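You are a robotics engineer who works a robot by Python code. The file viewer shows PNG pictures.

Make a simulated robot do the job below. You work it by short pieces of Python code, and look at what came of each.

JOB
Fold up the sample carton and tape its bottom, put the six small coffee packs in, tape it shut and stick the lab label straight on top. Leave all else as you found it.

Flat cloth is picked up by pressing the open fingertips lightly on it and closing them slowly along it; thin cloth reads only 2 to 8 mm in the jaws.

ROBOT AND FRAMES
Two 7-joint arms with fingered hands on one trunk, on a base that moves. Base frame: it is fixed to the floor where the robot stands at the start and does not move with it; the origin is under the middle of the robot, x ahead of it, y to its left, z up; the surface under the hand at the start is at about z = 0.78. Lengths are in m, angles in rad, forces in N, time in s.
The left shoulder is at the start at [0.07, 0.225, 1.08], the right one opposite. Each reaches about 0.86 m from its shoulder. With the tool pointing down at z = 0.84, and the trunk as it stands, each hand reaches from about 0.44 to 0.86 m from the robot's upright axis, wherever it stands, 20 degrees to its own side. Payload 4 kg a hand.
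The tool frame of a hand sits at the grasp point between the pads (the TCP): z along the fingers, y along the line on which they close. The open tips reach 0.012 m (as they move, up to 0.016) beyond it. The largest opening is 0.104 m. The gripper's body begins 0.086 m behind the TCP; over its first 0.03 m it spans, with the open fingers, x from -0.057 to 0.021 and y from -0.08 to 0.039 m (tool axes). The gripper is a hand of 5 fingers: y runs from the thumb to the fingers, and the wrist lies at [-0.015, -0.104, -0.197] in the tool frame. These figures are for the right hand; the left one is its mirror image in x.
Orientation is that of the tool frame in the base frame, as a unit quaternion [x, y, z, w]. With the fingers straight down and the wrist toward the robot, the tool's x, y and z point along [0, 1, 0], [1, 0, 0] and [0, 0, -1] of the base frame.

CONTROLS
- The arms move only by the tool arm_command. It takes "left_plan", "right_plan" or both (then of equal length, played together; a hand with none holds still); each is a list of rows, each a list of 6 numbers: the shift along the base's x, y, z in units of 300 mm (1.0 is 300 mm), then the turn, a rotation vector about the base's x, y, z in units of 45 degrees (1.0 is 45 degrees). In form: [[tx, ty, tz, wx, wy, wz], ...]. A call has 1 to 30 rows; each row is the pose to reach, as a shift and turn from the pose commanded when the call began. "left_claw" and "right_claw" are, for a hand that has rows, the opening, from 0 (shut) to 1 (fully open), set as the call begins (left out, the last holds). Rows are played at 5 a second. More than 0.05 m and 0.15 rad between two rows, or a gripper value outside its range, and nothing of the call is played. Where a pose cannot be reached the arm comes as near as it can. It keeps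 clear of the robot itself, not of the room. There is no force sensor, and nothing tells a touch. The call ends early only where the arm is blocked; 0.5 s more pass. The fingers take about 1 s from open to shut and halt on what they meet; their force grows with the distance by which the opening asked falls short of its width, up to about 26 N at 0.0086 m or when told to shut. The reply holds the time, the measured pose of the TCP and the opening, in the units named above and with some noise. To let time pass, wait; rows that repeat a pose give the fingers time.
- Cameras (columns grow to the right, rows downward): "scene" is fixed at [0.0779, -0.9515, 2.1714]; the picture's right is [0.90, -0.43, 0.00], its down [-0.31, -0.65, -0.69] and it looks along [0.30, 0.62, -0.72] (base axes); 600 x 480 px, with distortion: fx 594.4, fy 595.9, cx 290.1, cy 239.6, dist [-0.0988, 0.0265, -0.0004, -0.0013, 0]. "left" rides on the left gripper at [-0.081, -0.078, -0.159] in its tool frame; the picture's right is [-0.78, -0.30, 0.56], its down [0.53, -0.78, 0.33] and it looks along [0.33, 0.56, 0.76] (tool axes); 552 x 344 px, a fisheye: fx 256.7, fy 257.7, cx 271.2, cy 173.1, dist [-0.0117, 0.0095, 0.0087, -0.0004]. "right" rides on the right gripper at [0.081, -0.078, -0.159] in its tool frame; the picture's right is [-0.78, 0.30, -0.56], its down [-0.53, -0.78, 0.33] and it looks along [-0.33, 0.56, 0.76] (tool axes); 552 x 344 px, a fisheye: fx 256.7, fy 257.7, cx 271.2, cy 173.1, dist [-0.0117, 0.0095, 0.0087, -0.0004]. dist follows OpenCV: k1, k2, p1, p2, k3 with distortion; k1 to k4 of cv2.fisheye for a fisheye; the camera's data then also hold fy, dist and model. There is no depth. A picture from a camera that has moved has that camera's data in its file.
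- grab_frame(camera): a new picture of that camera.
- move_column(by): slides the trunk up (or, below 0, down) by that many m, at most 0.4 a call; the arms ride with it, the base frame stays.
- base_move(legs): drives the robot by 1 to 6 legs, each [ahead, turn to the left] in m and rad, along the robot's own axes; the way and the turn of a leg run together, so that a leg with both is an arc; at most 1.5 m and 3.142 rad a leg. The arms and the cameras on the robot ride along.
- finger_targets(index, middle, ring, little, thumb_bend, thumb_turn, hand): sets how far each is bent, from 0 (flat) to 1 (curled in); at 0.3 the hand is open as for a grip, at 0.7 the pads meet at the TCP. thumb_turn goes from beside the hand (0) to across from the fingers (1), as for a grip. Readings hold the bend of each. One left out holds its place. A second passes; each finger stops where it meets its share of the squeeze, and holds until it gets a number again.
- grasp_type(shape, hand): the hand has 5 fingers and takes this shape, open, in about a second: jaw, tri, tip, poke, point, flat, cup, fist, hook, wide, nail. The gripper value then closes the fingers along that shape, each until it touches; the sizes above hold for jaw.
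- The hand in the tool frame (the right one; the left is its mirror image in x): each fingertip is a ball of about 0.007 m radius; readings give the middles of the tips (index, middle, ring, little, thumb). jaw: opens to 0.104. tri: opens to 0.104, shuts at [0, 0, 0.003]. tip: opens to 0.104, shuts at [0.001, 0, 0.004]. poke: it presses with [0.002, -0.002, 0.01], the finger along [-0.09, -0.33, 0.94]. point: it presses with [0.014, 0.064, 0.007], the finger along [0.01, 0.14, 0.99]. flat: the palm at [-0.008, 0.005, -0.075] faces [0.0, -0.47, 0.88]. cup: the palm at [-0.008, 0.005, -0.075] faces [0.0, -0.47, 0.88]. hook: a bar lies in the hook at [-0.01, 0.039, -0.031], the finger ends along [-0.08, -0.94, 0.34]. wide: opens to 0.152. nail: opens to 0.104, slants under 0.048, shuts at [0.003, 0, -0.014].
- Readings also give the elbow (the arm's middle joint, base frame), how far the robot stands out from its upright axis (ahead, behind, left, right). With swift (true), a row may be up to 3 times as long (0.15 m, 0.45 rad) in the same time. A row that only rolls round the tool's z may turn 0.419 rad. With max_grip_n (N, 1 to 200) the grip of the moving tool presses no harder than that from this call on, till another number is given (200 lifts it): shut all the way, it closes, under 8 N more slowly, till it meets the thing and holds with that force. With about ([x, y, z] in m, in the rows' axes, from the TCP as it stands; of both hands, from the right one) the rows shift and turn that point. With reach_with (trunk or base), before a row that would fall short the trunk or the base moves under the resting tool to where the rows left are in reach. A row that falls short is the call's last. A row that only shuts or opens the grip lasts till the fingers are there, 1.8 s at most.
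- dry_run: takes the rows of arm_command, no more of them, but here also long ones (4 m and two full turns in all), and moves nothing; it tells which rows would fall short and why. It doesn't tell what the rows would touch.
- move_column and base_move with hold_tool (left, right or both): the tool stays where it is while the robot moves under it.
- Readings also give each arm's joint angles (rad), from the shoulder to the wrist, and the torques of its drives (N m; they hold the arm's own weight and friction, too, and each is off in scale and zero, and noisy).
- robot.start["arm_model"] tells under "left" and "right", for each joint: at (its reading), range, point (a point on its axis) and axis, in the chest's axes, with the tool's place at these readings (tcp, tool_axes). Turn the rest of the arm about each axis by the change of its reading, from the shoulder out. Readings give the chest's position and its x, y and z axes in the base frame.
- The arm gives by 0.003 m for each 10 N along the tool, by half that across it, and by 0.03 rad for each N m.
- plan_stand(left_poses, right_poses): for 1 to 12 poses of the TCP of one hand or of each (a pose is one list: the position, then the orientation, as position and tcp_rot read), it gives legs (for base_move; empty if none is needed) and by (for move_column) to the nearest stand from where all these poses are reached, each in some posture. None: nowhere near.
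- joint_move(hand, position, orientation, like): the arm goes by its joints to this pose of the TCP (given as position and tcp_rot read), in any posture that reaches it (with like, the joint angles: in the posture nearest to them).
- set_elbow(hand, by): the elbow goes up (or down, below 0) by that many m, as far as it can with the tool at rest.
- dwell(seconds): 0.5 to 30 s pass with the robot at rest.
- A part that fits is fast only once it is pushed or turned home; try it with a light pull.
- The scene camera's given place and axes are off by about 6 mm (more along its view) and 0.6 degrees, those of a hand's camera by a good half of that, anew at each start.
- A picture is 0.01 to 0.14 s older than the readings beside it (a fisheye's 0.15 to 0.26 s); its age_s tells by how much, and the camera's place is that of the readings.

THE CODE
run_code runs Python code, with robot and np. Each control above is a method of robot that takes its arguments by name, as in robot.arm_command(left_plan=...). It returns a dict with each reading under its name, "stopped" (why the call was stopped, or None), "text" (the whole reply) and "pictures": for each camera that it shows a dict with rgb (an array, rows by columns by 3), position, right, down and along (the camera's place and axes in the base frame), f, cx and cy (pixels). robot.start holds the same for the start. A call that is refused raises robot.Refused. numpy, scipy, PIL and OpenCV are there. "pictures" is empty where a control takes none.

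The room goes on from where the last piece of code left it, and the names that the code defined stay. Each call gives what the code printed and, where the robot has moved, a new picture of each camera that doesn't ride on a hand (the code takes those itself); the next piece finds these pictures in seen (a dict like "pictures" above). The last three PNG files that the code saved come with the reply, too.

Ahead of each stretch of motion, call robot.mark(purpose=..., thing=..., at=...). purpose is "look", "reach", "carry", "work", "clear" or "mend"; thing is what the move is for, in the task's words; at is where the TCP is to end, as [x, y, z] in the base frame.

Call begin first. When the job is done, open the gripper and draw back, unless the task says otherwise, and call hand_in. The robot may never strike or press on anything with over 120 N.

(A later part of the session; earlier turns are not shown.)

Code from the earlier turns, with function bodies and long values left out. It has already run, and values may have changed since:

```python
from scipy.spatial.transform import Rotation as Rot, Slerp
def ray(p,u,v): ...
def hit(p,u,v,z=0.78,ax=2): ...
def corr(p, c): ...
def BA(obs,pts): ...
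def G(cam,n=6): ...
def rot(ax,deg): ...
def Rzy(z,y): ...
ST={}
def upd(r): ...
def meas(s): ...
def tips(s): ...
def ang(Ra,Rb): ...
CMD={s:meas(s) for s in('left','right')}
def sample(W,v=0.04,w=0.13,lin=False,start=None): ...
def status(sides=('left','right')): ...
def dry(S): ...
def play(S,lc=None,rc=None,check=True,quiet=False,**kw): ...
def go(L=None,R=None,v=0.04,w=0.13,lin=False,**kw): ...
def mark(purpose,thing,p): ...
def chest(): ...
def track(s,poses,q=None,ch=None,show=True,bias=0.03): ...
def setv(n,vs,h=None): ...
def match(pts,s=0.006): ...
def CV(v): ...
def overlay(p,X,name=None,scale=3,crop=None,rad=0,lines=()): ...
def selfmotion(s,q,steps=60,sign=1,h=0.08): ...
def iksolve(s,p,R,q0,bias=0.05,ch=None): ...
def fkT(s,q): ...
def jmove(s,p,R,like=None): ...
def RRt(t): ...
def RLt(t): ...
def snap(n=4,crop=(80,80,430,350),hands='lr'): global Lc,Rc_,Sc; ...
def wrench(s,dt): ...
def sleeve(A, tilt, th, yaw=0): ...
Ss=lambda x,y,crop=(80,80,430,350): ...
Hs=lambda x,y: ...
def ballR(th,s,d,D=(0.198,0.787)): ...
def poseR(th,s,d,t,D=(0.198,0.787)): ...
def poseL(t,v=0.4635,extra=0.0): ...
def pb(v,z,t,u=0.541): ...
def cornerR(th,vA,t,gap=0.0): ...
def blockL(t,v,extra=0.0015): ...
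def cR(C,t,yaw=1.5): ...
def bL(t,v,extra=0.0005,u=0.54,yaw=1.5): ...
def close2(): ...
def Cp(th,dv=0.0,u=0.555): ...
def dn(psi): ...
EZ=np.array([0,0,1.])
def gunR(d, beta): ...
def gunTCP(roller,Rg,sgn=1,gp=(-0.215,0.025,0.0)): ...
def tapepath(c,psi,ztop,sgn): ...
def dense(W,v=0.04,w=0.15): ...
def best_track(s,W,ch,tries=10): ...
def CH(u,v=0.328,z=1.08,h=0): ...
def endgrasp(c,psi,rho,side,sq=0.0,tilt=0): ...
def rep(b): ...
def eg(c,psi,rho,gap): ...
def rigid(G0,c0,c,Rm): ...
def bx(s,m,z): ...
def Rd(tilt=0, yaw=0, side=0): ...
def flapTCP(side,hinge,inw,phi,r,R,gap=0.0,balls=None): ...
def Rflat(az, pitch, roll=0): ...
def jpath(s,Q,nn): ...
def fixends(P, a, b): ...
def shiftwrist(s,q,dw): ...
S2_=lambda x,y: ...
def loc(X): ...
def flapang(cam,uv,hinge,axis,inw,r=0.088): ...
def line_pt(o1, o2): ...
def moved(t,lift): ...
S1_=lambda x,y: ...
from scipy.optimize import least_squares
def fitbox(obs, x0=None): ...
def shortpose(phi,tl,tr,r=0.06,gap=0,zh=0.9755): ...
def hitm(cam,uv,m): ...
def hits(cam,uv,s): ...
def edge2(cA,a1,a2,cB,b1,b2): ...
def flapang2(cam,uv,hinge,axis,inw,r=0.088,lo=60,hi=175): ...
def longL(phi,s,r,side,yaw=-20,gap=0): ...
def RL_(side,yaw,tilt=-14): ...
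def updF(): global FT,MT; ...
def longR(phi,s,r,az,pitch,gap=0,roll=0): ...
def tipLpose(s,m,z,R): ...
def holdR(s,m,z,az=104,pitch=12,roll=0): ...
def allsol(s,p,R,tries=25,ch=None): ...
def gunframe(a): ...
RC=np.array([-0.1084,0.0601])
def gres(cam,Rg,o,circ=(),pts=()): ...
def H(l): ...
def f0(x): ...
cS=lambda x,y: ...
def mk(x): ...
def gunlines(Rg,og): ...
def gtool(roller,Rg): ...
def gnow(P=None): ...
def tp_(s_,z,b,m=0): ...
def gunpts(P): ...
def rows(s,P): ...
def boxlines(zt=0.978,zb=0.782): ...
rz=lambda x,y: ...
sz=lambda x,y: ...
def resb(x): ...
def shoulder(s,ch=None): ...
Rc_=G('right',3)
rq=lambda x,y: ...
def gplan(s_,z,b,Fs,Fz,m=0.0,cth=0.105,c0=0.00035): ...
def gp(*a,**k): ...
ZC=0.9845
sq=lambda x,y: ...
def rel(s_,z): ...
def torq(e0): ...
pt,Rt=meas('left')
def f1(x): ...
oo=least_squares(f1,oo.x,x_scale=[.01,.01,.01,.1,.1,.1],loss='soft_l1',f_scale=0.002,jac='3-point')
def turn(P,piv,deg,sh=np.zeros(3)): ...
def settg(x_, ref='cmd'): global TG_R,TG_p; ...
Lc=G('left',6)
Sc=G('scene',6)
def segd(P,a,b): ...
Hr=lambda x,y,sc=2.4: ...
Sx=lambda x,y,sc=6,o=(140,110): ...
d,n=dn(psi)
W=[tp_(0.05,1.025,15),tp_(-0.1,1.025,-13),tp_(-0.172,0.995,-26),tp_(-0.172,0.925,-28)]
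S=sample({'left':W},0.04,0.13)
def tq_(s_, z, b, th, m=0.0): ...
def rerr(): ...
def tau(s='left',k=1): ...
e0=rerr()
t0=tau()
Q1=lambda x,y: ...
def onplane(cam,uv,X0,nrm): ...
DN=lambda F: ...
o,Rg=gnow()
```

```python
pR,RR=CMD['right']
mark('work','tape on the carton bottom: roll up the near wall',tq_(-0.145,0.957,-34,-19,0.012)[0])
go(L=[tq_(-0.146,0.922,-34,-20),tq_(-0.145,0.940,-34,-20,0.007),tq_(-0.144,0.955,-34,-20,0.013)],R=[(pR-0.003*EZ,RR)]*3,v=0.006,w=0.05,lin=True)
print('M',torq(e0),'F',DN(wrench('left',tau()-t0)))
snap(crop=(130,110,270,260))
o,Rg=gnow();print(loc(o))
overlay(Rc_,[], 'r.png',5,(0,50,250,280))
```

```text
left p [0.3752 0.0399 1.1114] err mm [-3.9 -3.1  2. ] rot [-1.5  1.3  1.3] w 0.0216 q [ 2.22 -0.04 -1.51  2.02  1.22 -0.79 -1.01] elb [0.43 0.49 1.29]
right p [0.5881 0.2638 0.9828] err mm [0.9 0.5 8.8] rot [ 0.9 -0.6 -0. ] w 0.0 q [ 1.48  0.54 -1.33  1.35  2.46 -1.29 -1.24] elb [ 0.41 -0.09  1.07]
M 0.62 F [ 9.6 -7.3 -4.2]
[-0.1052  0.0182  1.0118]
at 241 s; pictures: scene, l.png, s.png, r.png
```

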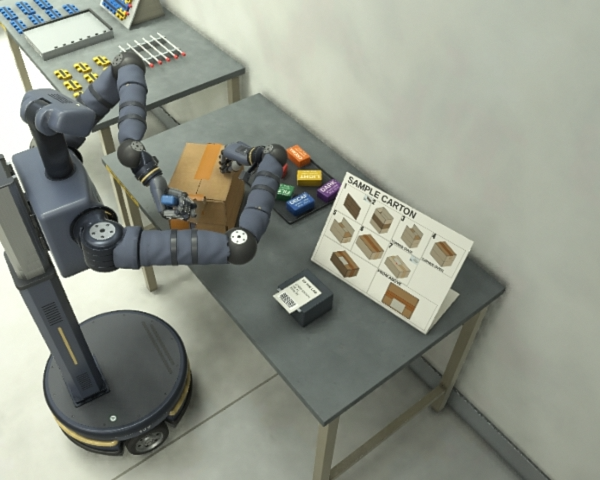

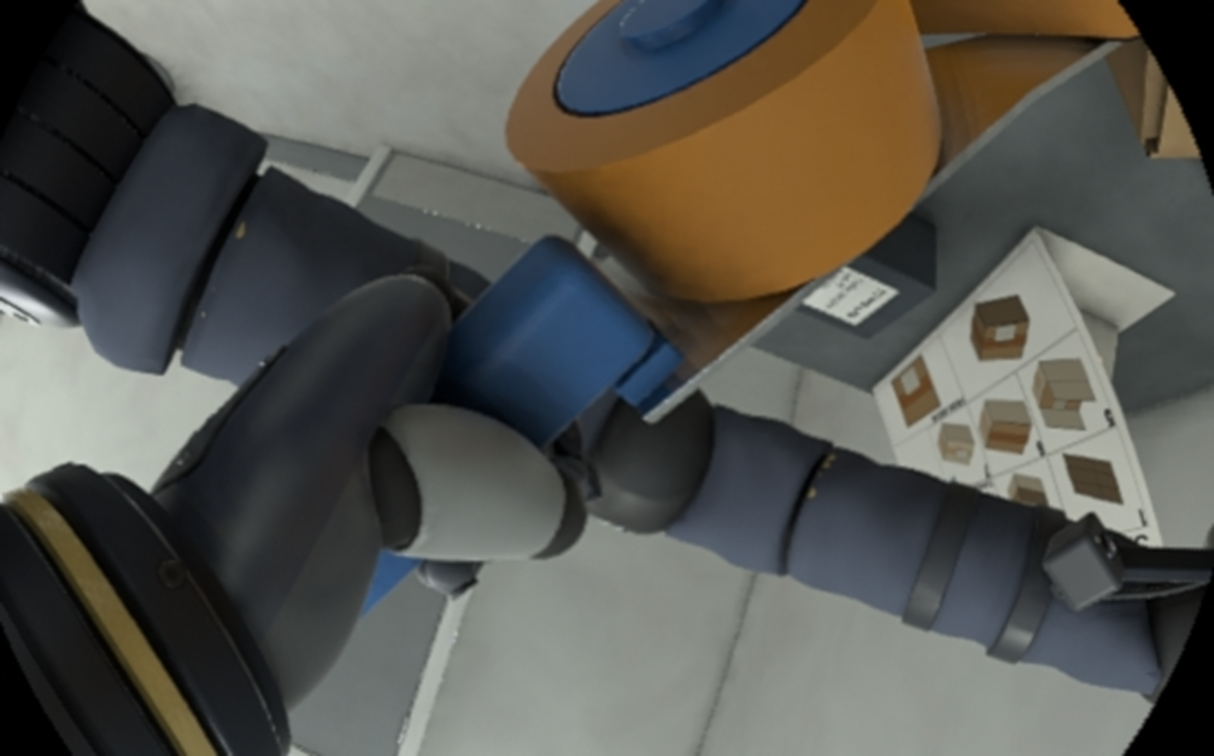

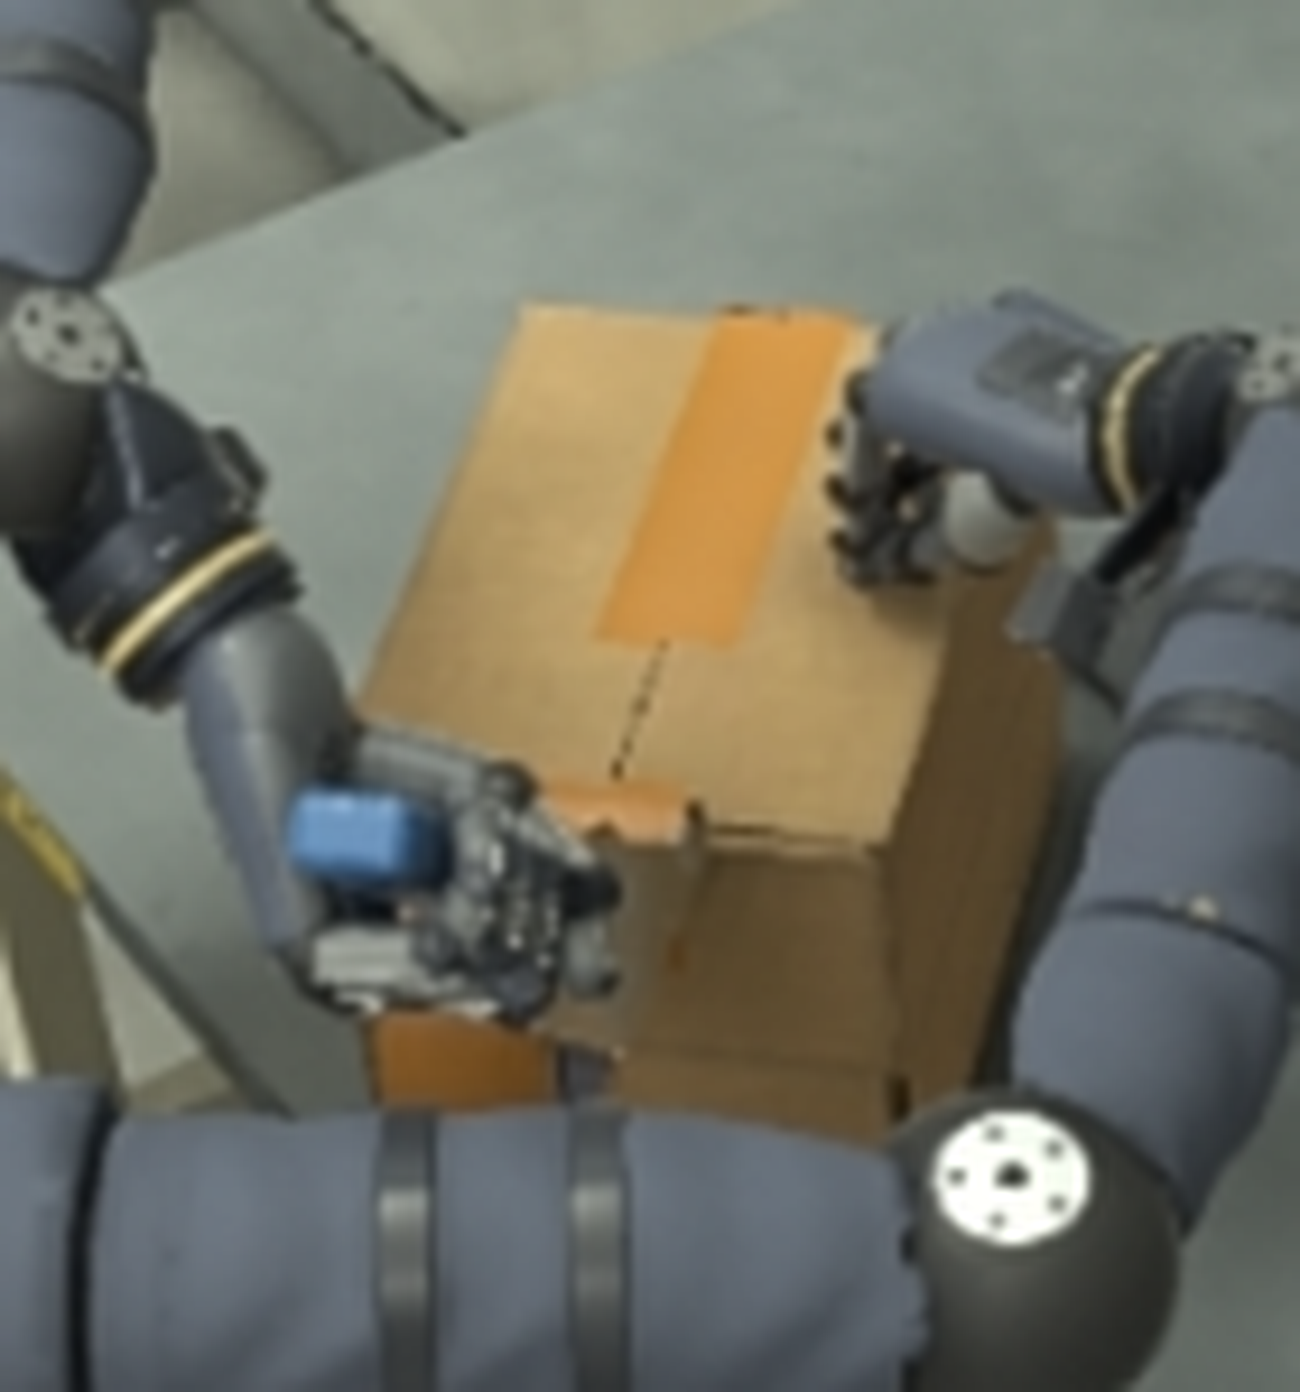

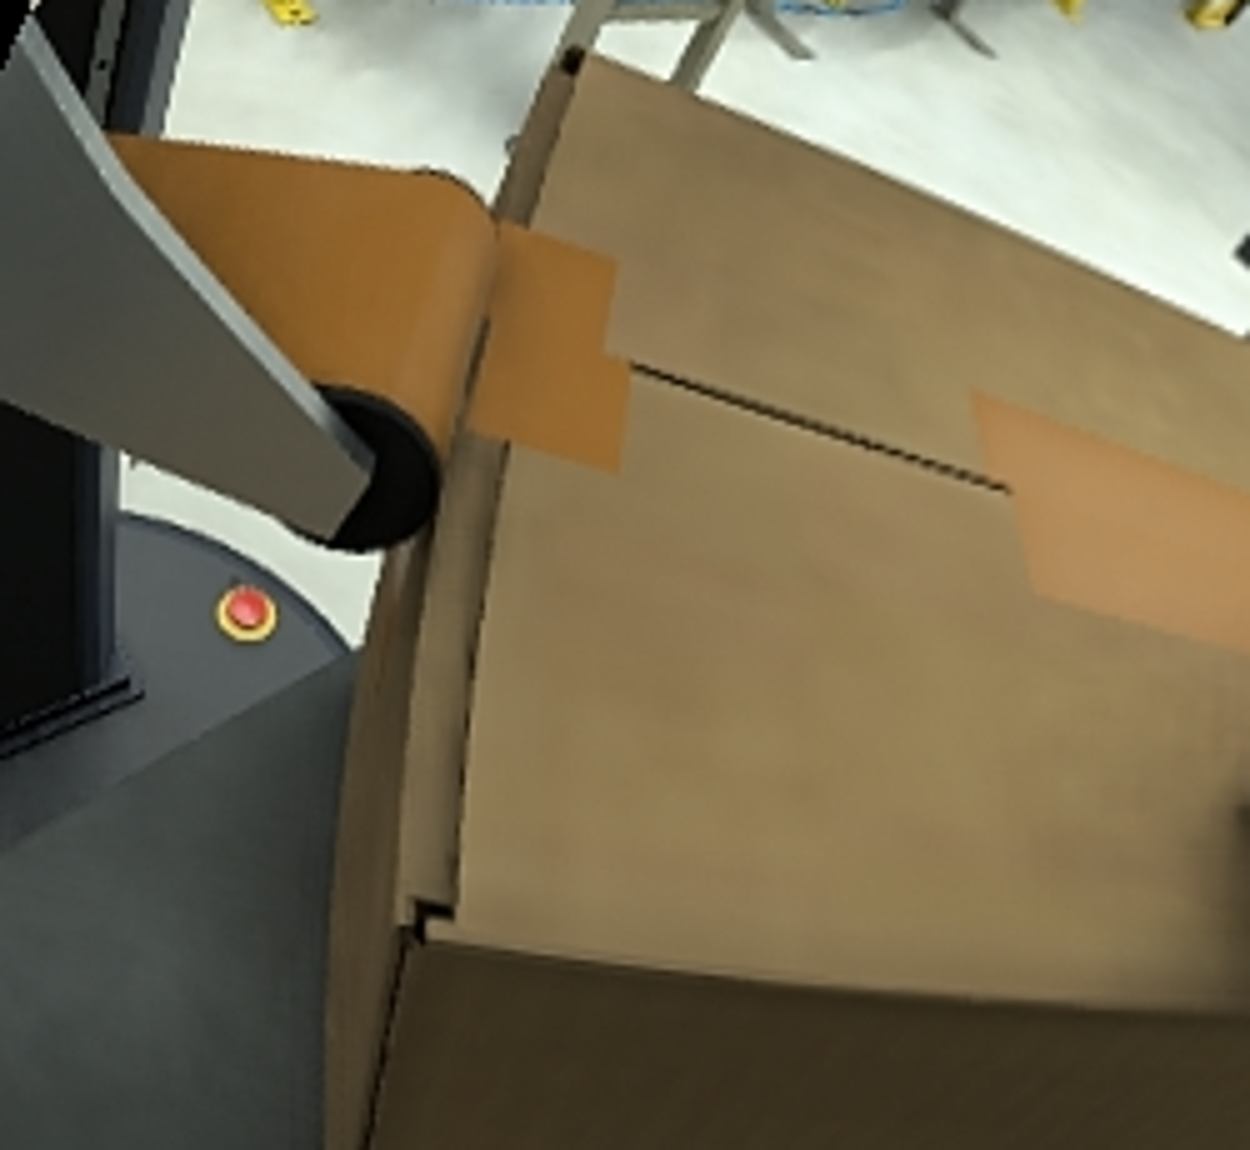

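```python
S2=lambda x,y:Sx(x,y,1300/140,(130,110))
xr=fitbox([(Rc_,Q1(572,58),(-0.133,0.0925,0.972)),(Rc_,Q1(412,932),(-0.133,-0.0925,0.972))])
xs=fitbox([(Sc,S2(524,303),(0.133,0.0925,0.972)),(Sc,S2(882,848),(-0.133,-0.0925,0.972))])
Lp=lambda x,y:((x+0.5)/2.2-0.5,(y+0.5)/2.2-0.5)
def fitgun(circL,circR,ptsR=(),x0=None):
    global pt,Rt
    pt,Rt=meas('left')
    def res(x):
        Rg,o=mk(x);return np.r_[gres(Lc,Rg,o,circL),np.array(gres(Rc_,Rg,o,circR,ptsR))*0.7,(x-x0)*[0.02,0.02,0.02,0.004,0.004,0.004]]
    x0=np.array(oo.x if x0 is None else x0);o=least_squares(res,x0);print(o.x[:3].round(4),np.degrees(o.x[3:]).round(1),'rms mm',(o.fun[:-6].std()*1000).round(2));return o
o2=fitgun([((RC,0.055,0.026),[Lp(*p) for p in [(507,135),(520,100),(545,65),(600,5),(530,165),(570,172),(650,155),(750,105),(830,45)]]),((RC,0.055,-0.022),[Lp(*p) for p in [(660,287),(720,301),(790,290),(860,255),(915,205),(938,150)]])],
 [(((0,0),0.0123,-0.024),[Q1(*p) for p in [(320,384),(400,405),(438,485),(400,542),(350,550)]]),(((0,0),0.0123,0.026),[Q1(*p) for p in [(430,172),(470,187),(497,220)]])])
Rg,o=mk(o2.x);print(loc(o),'lean',np.degrees(np.arctan2(-Rg[:,0]@d,-Rg[2,0])),'axis',Rg[:,2]@np.array([d,n,EZ]).T)
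overlay(Rc_,[], 'r.png',5,(0,50,250,280),lines=gunlines(Rg,o))
overlay(Lc,[], 'l.png',2.4,lines=gunlines(Rg,o))
```

```text
fit [ 0.5418  0.3136 45.5907] res mm [0.6 0.3]
fit [ 0.5437  0.3236 45.6953] res mm [3.7 3.2]
[-0.2235  0.022  -0.064 ] [  8.3   2.  -16.5] rms mm 1.39
[-0.1364  0.0027  0.966 ] lean -36.10360945162291 axis [ 0.03    0.9995 -0.0113]
at 241 s; pictures: r.png, l.png
```

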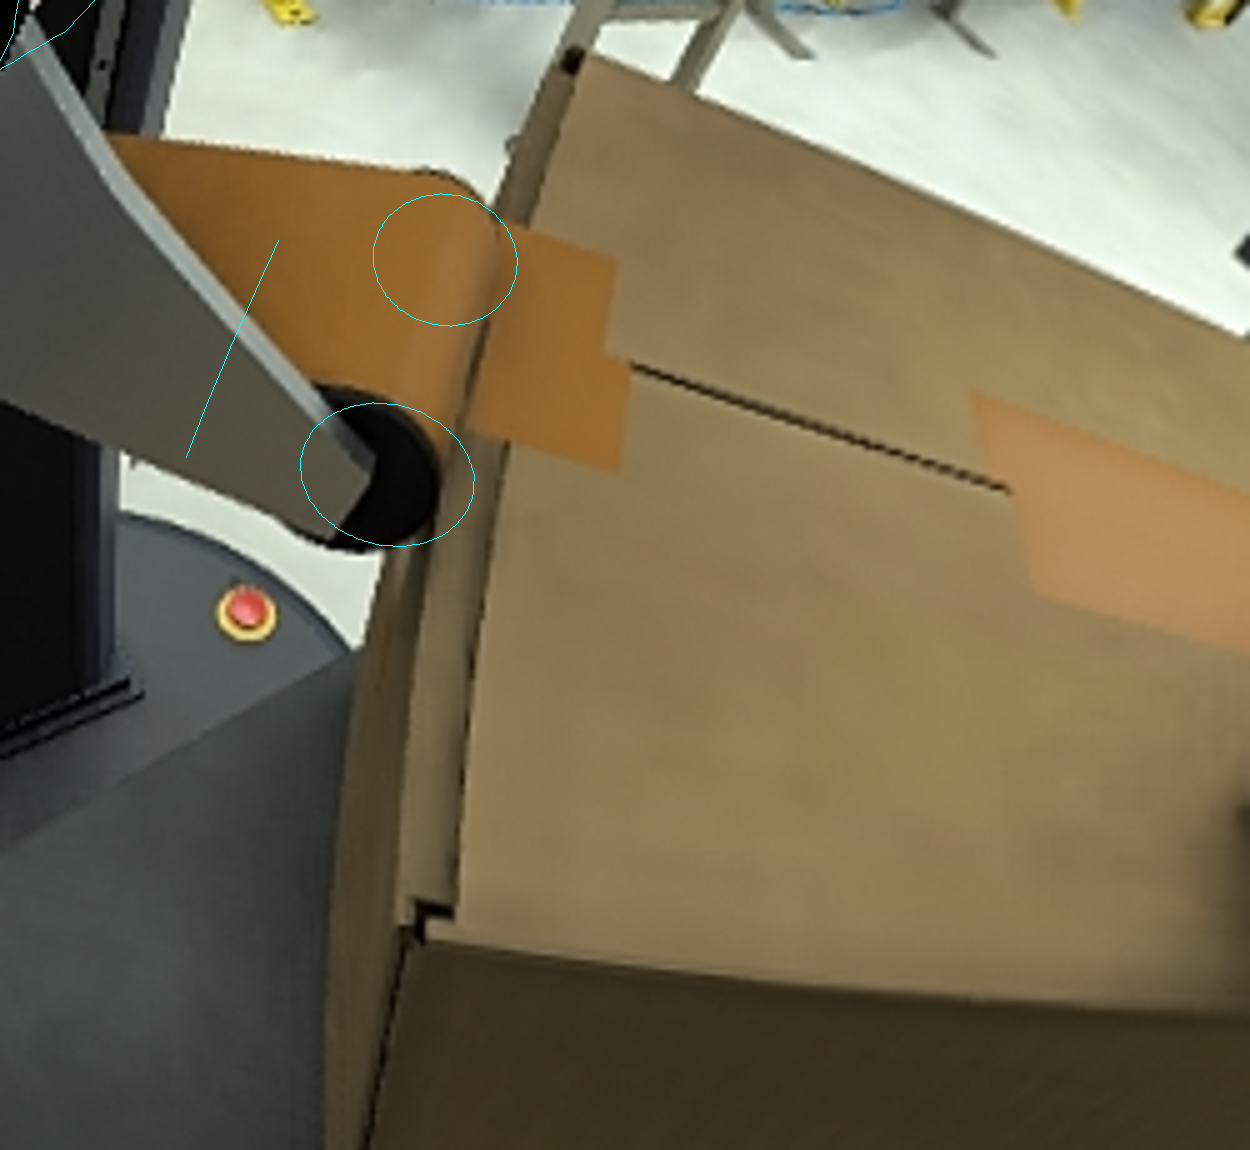

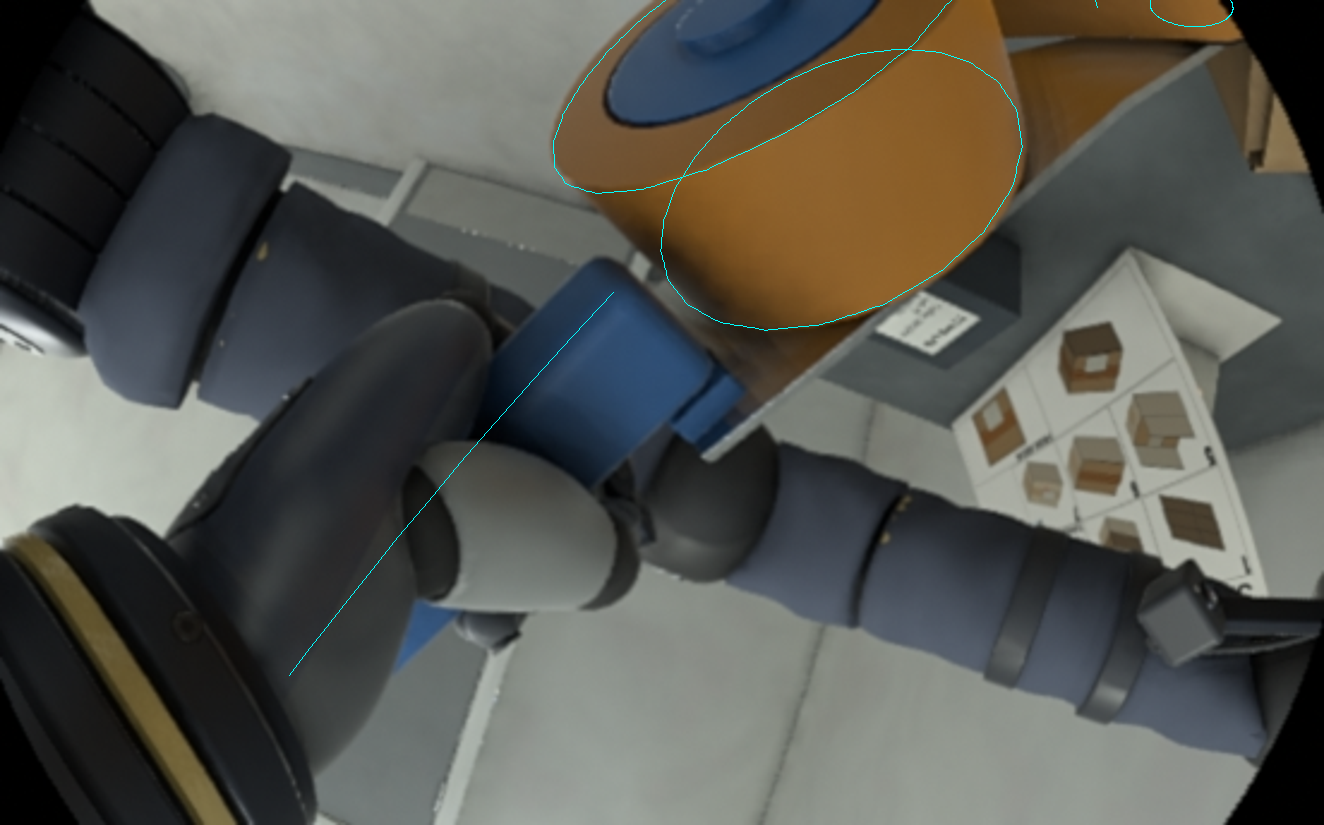

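```python
Rg,o=mk(o2.x);o=o-0.004*d+0.002*EZ
bc=np.array([0.5418,0.3136,0]);psi=45.6;d,n=dn(psi)
g0=o+Rg@[-0.225,0.031,0];Rb=rot(n,-3.7)
Ru=Rb@Rg;ou=g0+Rb@(o-g0)
p_,R_=CMD['left'];TG_R=R_.T@Ru;TG_p=R_.T@(ou-p_)
print('roller',loc(o),'unloaded',loc(ou),'lean',np.degrees(np.arctan2(-Ru[:,0]@d,-Ru[2,0])),'right',loc(meas('right')[0]),ZC)
W=[gp(-0.1437,0.978,-30,-5.5,3.5),gp(-0.140,0.982,-15,-4,5.7),gp(-0.135,0.984,3,-2,7.5),gp(-0.12,ZC,15,-1.5,8.5),gp(-0.09,ZC,24,-1.5,8.5),gp(-0.06,ZC,27,-1.5,8.5,0.001)]
for w_ in W: print(loc(gnow(w_)[0]))
S=sample({'left':W},0.022,0.09);print(len(S['left']),dry(S)[:60]);r=track('left',S['left'])
```

```text
roller [-0.1471 -0.0032  0.968 ] unloaded [-0.1369 -0.0032  0.9786] lean -39.83106386351399 right [-0.0031 -0.0679  0.9828] 0.9845
[-0.1329  0.      0.9837]
[-0.1317 -0.      0.9829]
[-0.1274 -0.      0.982 ]
[-0.1065 -0.      0.9799]
[-0.0706 -0.      0.9761]
[-0.039   0.001   0.9745]
16 every row is in reach
left fingertips at the last pose, as n
left 0 [ 2.15  0.05 -1.47  2.04  1.27 -0.78 -1.11] 0.0 0.0 [0.44 0.51 1.28]
left 2 [ 2.02  0.18 -1.38  2.07  1.29 -0.74 -1.15] 0.0 0.0 [0.47 0.55 1.24]
left 4 [ 1.93  0.3  -1.33  2.09  1.32 -0.65 -1.18] 0.0 0.0 [0.48 0.59 1.21]
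left 6 [ 1.82  0.42 -1.28  2.1   1.4  -0.55 -1.24] 0.0 0.0 [0.48 0.63 1.17]
left 9 [ 1.62  0.57 -1.16  2.09  1.63 -0.45 -1.47] 0.0 0.0 [0.47 0.68 1.11]
left 11 [ 1.42  0.61 -0.99  2.05  1.81 -0.51 -1.68] 0.0 0.0 [0.46 0.69 1.06]
left 13 [ 1.23  0.6  -0.8   2.    1.92 -0.62 -1.83] 0.0 0.0 [0.45 0.69 1.01]
left 15 [ 1.1   0.57 -0.62  1.92  1.98 -0.76 -1.93] 0.0 0.0 [0.45 0.68 0.98]
 worst 0.0 0.0
at 241 s; pictures: scene
```

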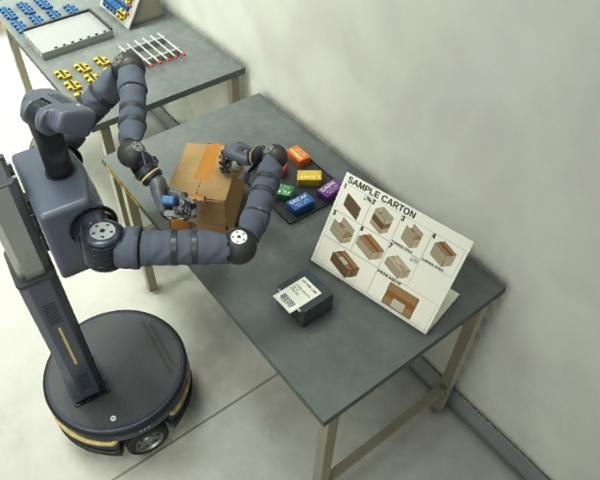

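```python
W=[gp(-0.1453,0.971,-35,-6.5,0.5,-0.001),gp(-0.1437,0.978,-29,-5.5,3.5),gp(-0.140,0.982,-15,-4,5.7),gp(-0.135,0.984,3,-2,7.5),gp(-0.122,ZC,15,-1.5,8.5)]
mark('work','tape on the carton bottom: roll over the near rim',W[-1][0])
go(L=W,v=0.02,w=0.085)
print('M',torq(e0),loc(gnow()[0]))
snap(crop=(130,90,270,240))
o,Rg=gnow()
overlay(Rc_,[], 'r.png',5,(0,20,250,250),lines=gunlines(Rg,o))
```

```text
left p [0.5086 0.1854 1.2029] err mm [-4.   1.8  8.3] rot [0.4 1.6 0.9] w 0.0216 q [ 1.69  0.64 -1.25  2.07  1.84 -0.35 -1.56] elb [0.46 0.7  1.13]
M -0.07 [-0.1141  0.0096  0.9901]
at 244 s; pictures: scene, l.png, s.png, r.png
```

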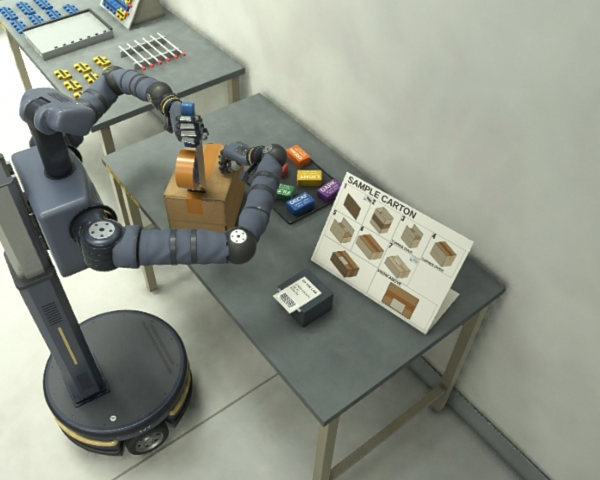

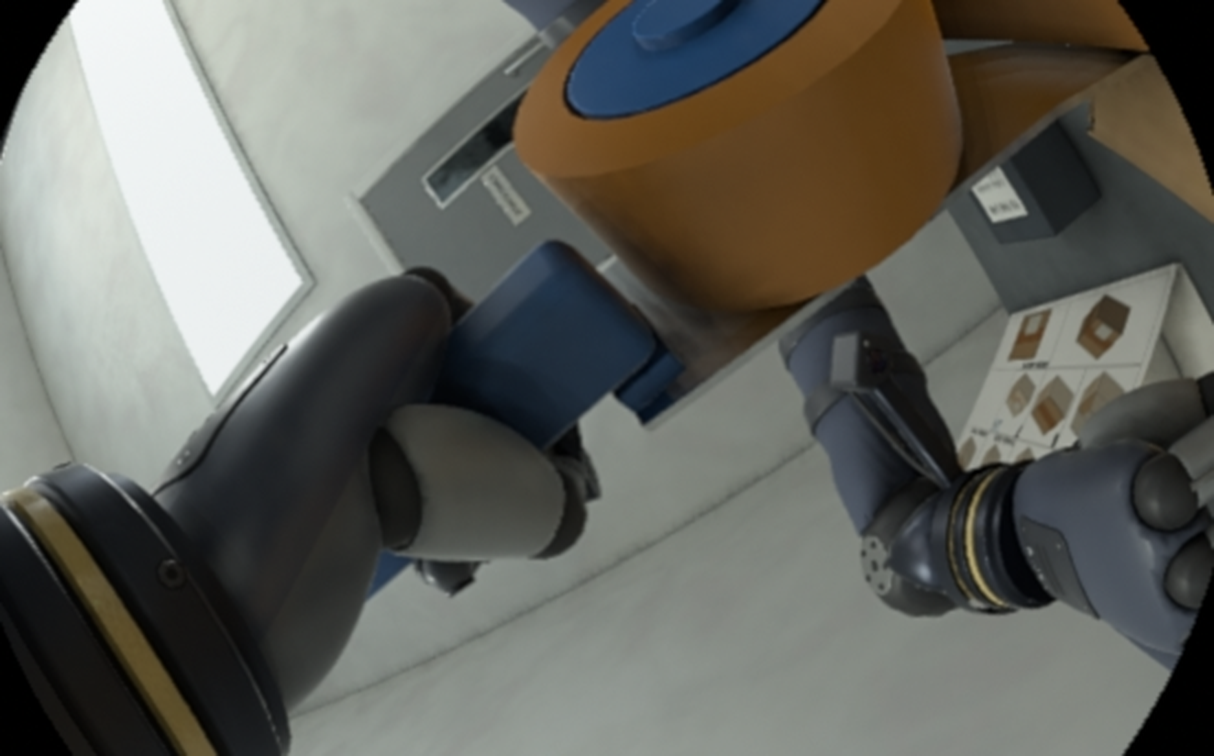

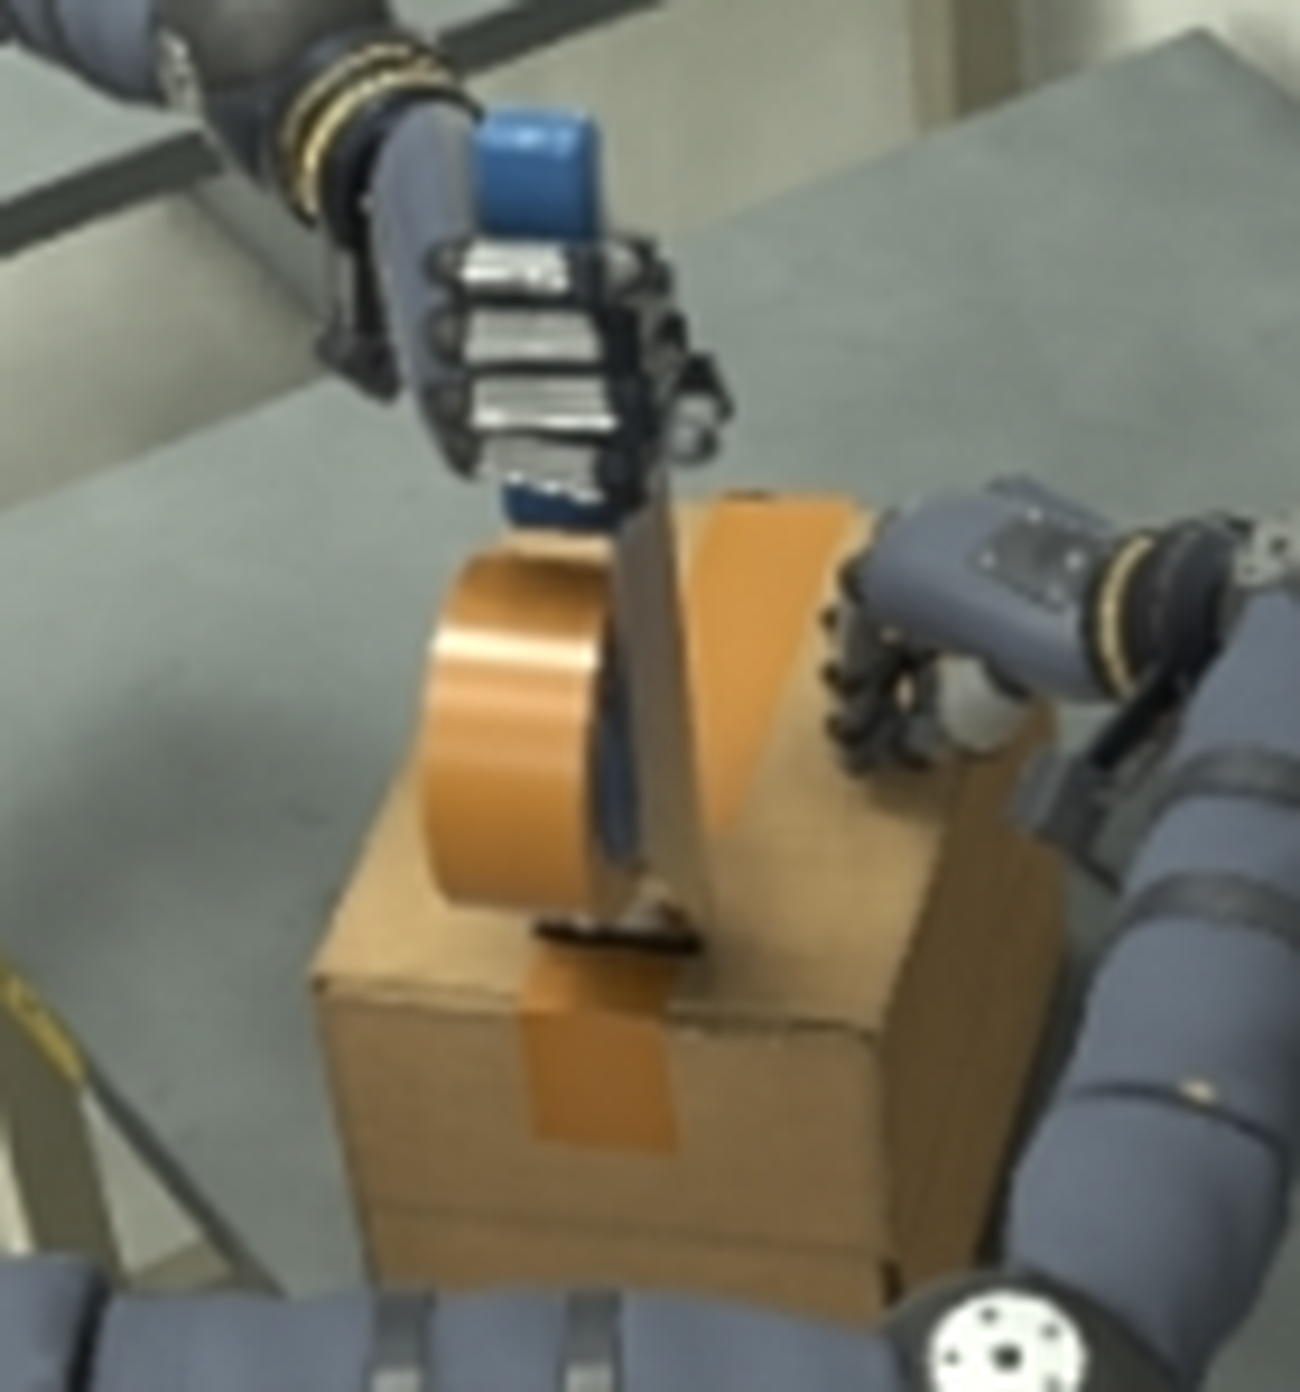

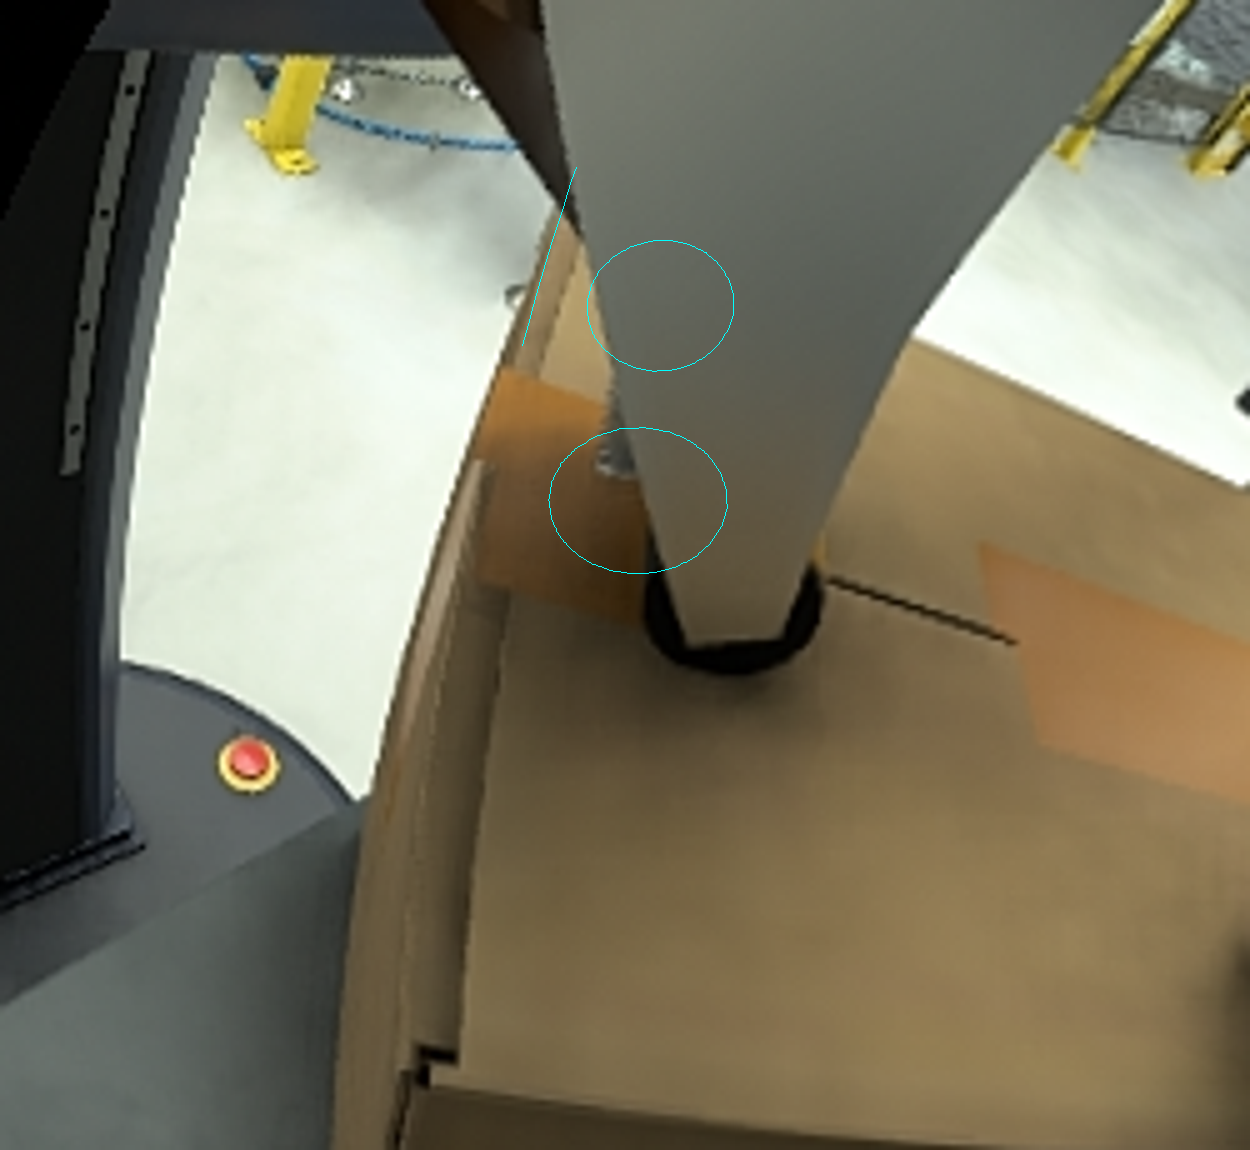

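```python
W=[gp(-0.095,ZC,23,-1.5,8.5,0.002),gp(-0.06,ZC,28,-1.5,8.5,0.003),gp(0.02,ZC,30,-1.5,8.5,0.003),gp(0.105,ZC,32,-1.5,8.5,0.003)]
mark('work','tape on the carton bottom: roll along the seam',W[-1][0])
go(L=W,v=0.02,w=0.085)
print('M',torq(e0),loc(gnow()[0]))
snap(crop=(130,40,290,240))
o,Rg=gnow()
overlay(Sc,[], 's.png',8,(150,70,280,240),lines=gunlines(Rg,o))
```

```text
left p [0.7074 0.3903 1.181 ] err mm [-5.  -1.6  0.1] rot [-0.3  1.7  0.1] w 0.0224 q [ 1.17  0.68 -0.58  1.39  2.45 -1.1  -2.37] elb [0.44 0.72 1.  ]
M 0.27 [0.1185 0.0091 0.974 ]
at 248 s; pictures: scene, l.png, r.png, s.png
```

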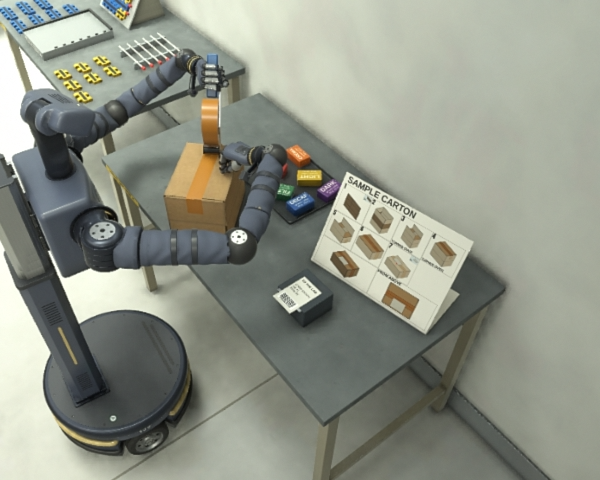

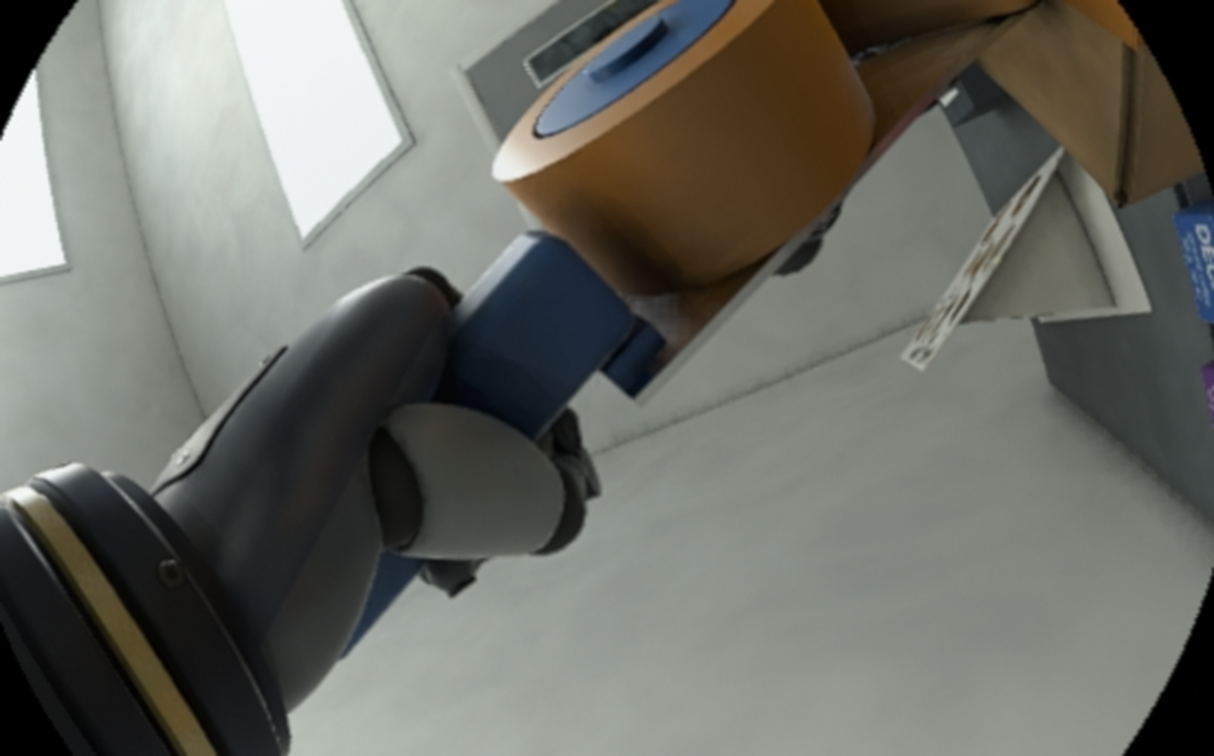

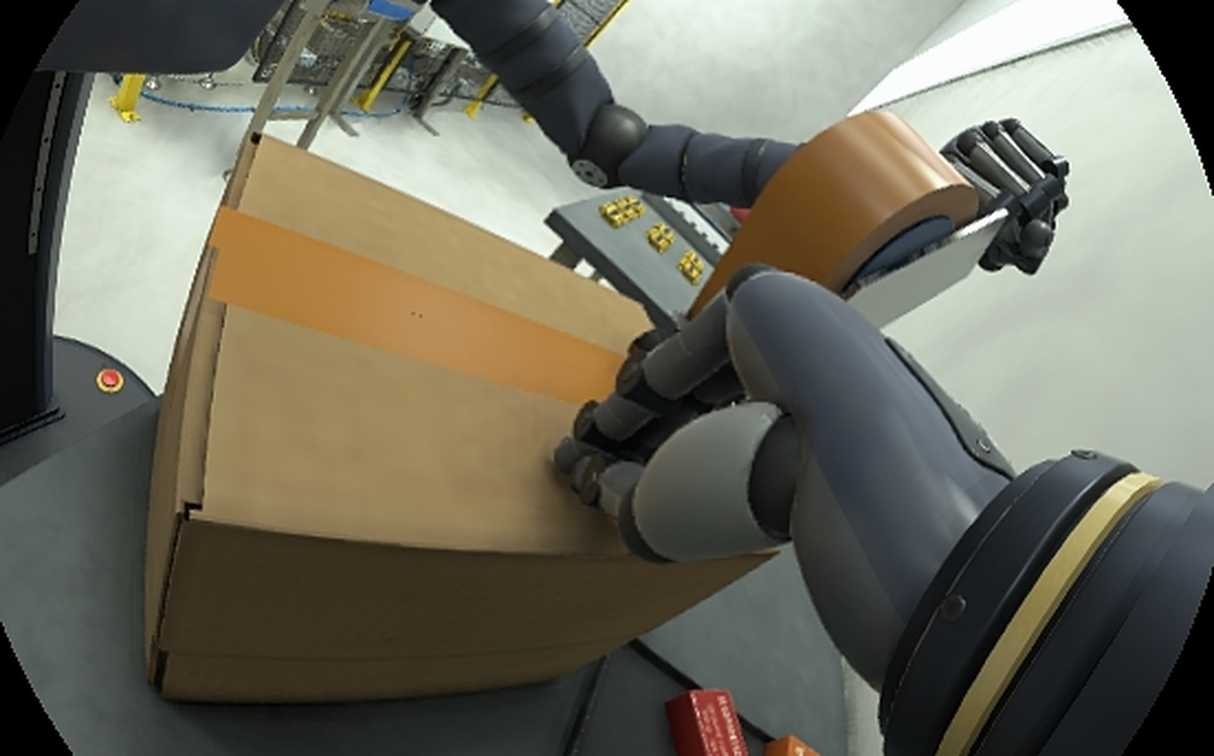

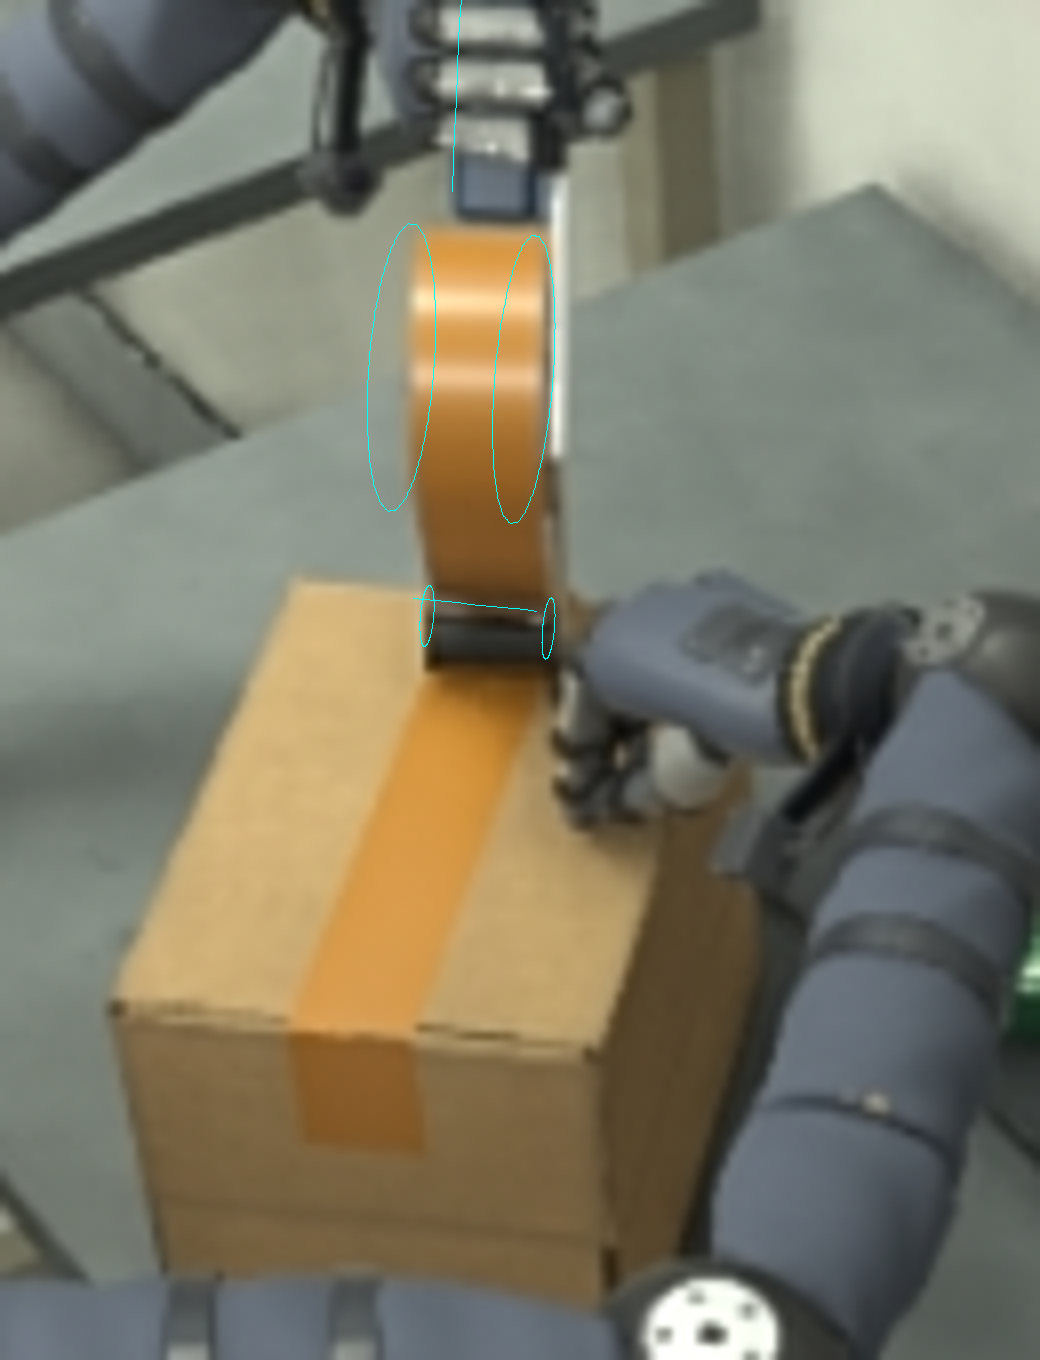

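```python
S3=lambda x,y:Sx(x,y,8,(150,70))
print('scene roller',loc(hit(Sc,*S3(425,643),0.985)),loc(hit(Sc,*S3(553,650),0.985)),'far-left',loc(hit(Sc,*S3(295,578),0.972)),'near tape',loc(hit(Sc,*S3(352,1027),0.972)))
o3=fitgun([((RC,0.055,0.026),[Lp(*p) for p in [(493,170),(500,145),(530,108),(580,55),(635,3),(510,182),(560,168),(620,130),(690,72),(750,10)]]),((RC,0.055,-0.022),[Lp(*p) for p in [(680,287),(740,272),(800,228),(850,180),(872,130)]])],
 [((RC,0.055,-0.022),[Lp(*p) for p in [(978,205),(960,186),(925,190),(880,220),(845,258)]]),((RC,0.055,0.026),[Lp(*p) for p in [(880,112),(840,120),(800,150)]])],x0=o2.x)
Rg,o=mk(o3.x);print(loc(o),'lean',np.degrees(np.arctan2(-Rg[:,0]@d,-Rg[2,0])),'axis',Rg[:,2]@np.array([d,n,EZ]).T)
overlay(Rc_,[], 'r.png',5,(270,20,500,200),lines=gunlines(Rg,o))
overlay(Lc,[], 'l.png',2.4,lines=gunlines(Rg,o))
overlay(Sc,[], 's.png',8,(150,70,280,240),lines=gunlines(Rg,o));print(ST['left_bend'])
```

```text
scene roller [0.0881 0.0277 0.985 ] [ 0.091  -0.0236  0.985 ] far-left [0.138  0.0949 0.972 ] near tape [-0.1207  0.008   0.972 ]
[-0.2095  0.0636 -0.0561] [ 19.4   3.5 -29.7] rms mm 2.45
[0.0742 0.0037 0.9884] lean 41.566696907354036 axis [-0.1694  0.9824  0.0791]
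[0.92, 0.95, 0.94, 0.89, 0.83, 0.92]
at 248 s; pictures: r.png, l.png, s.png
```

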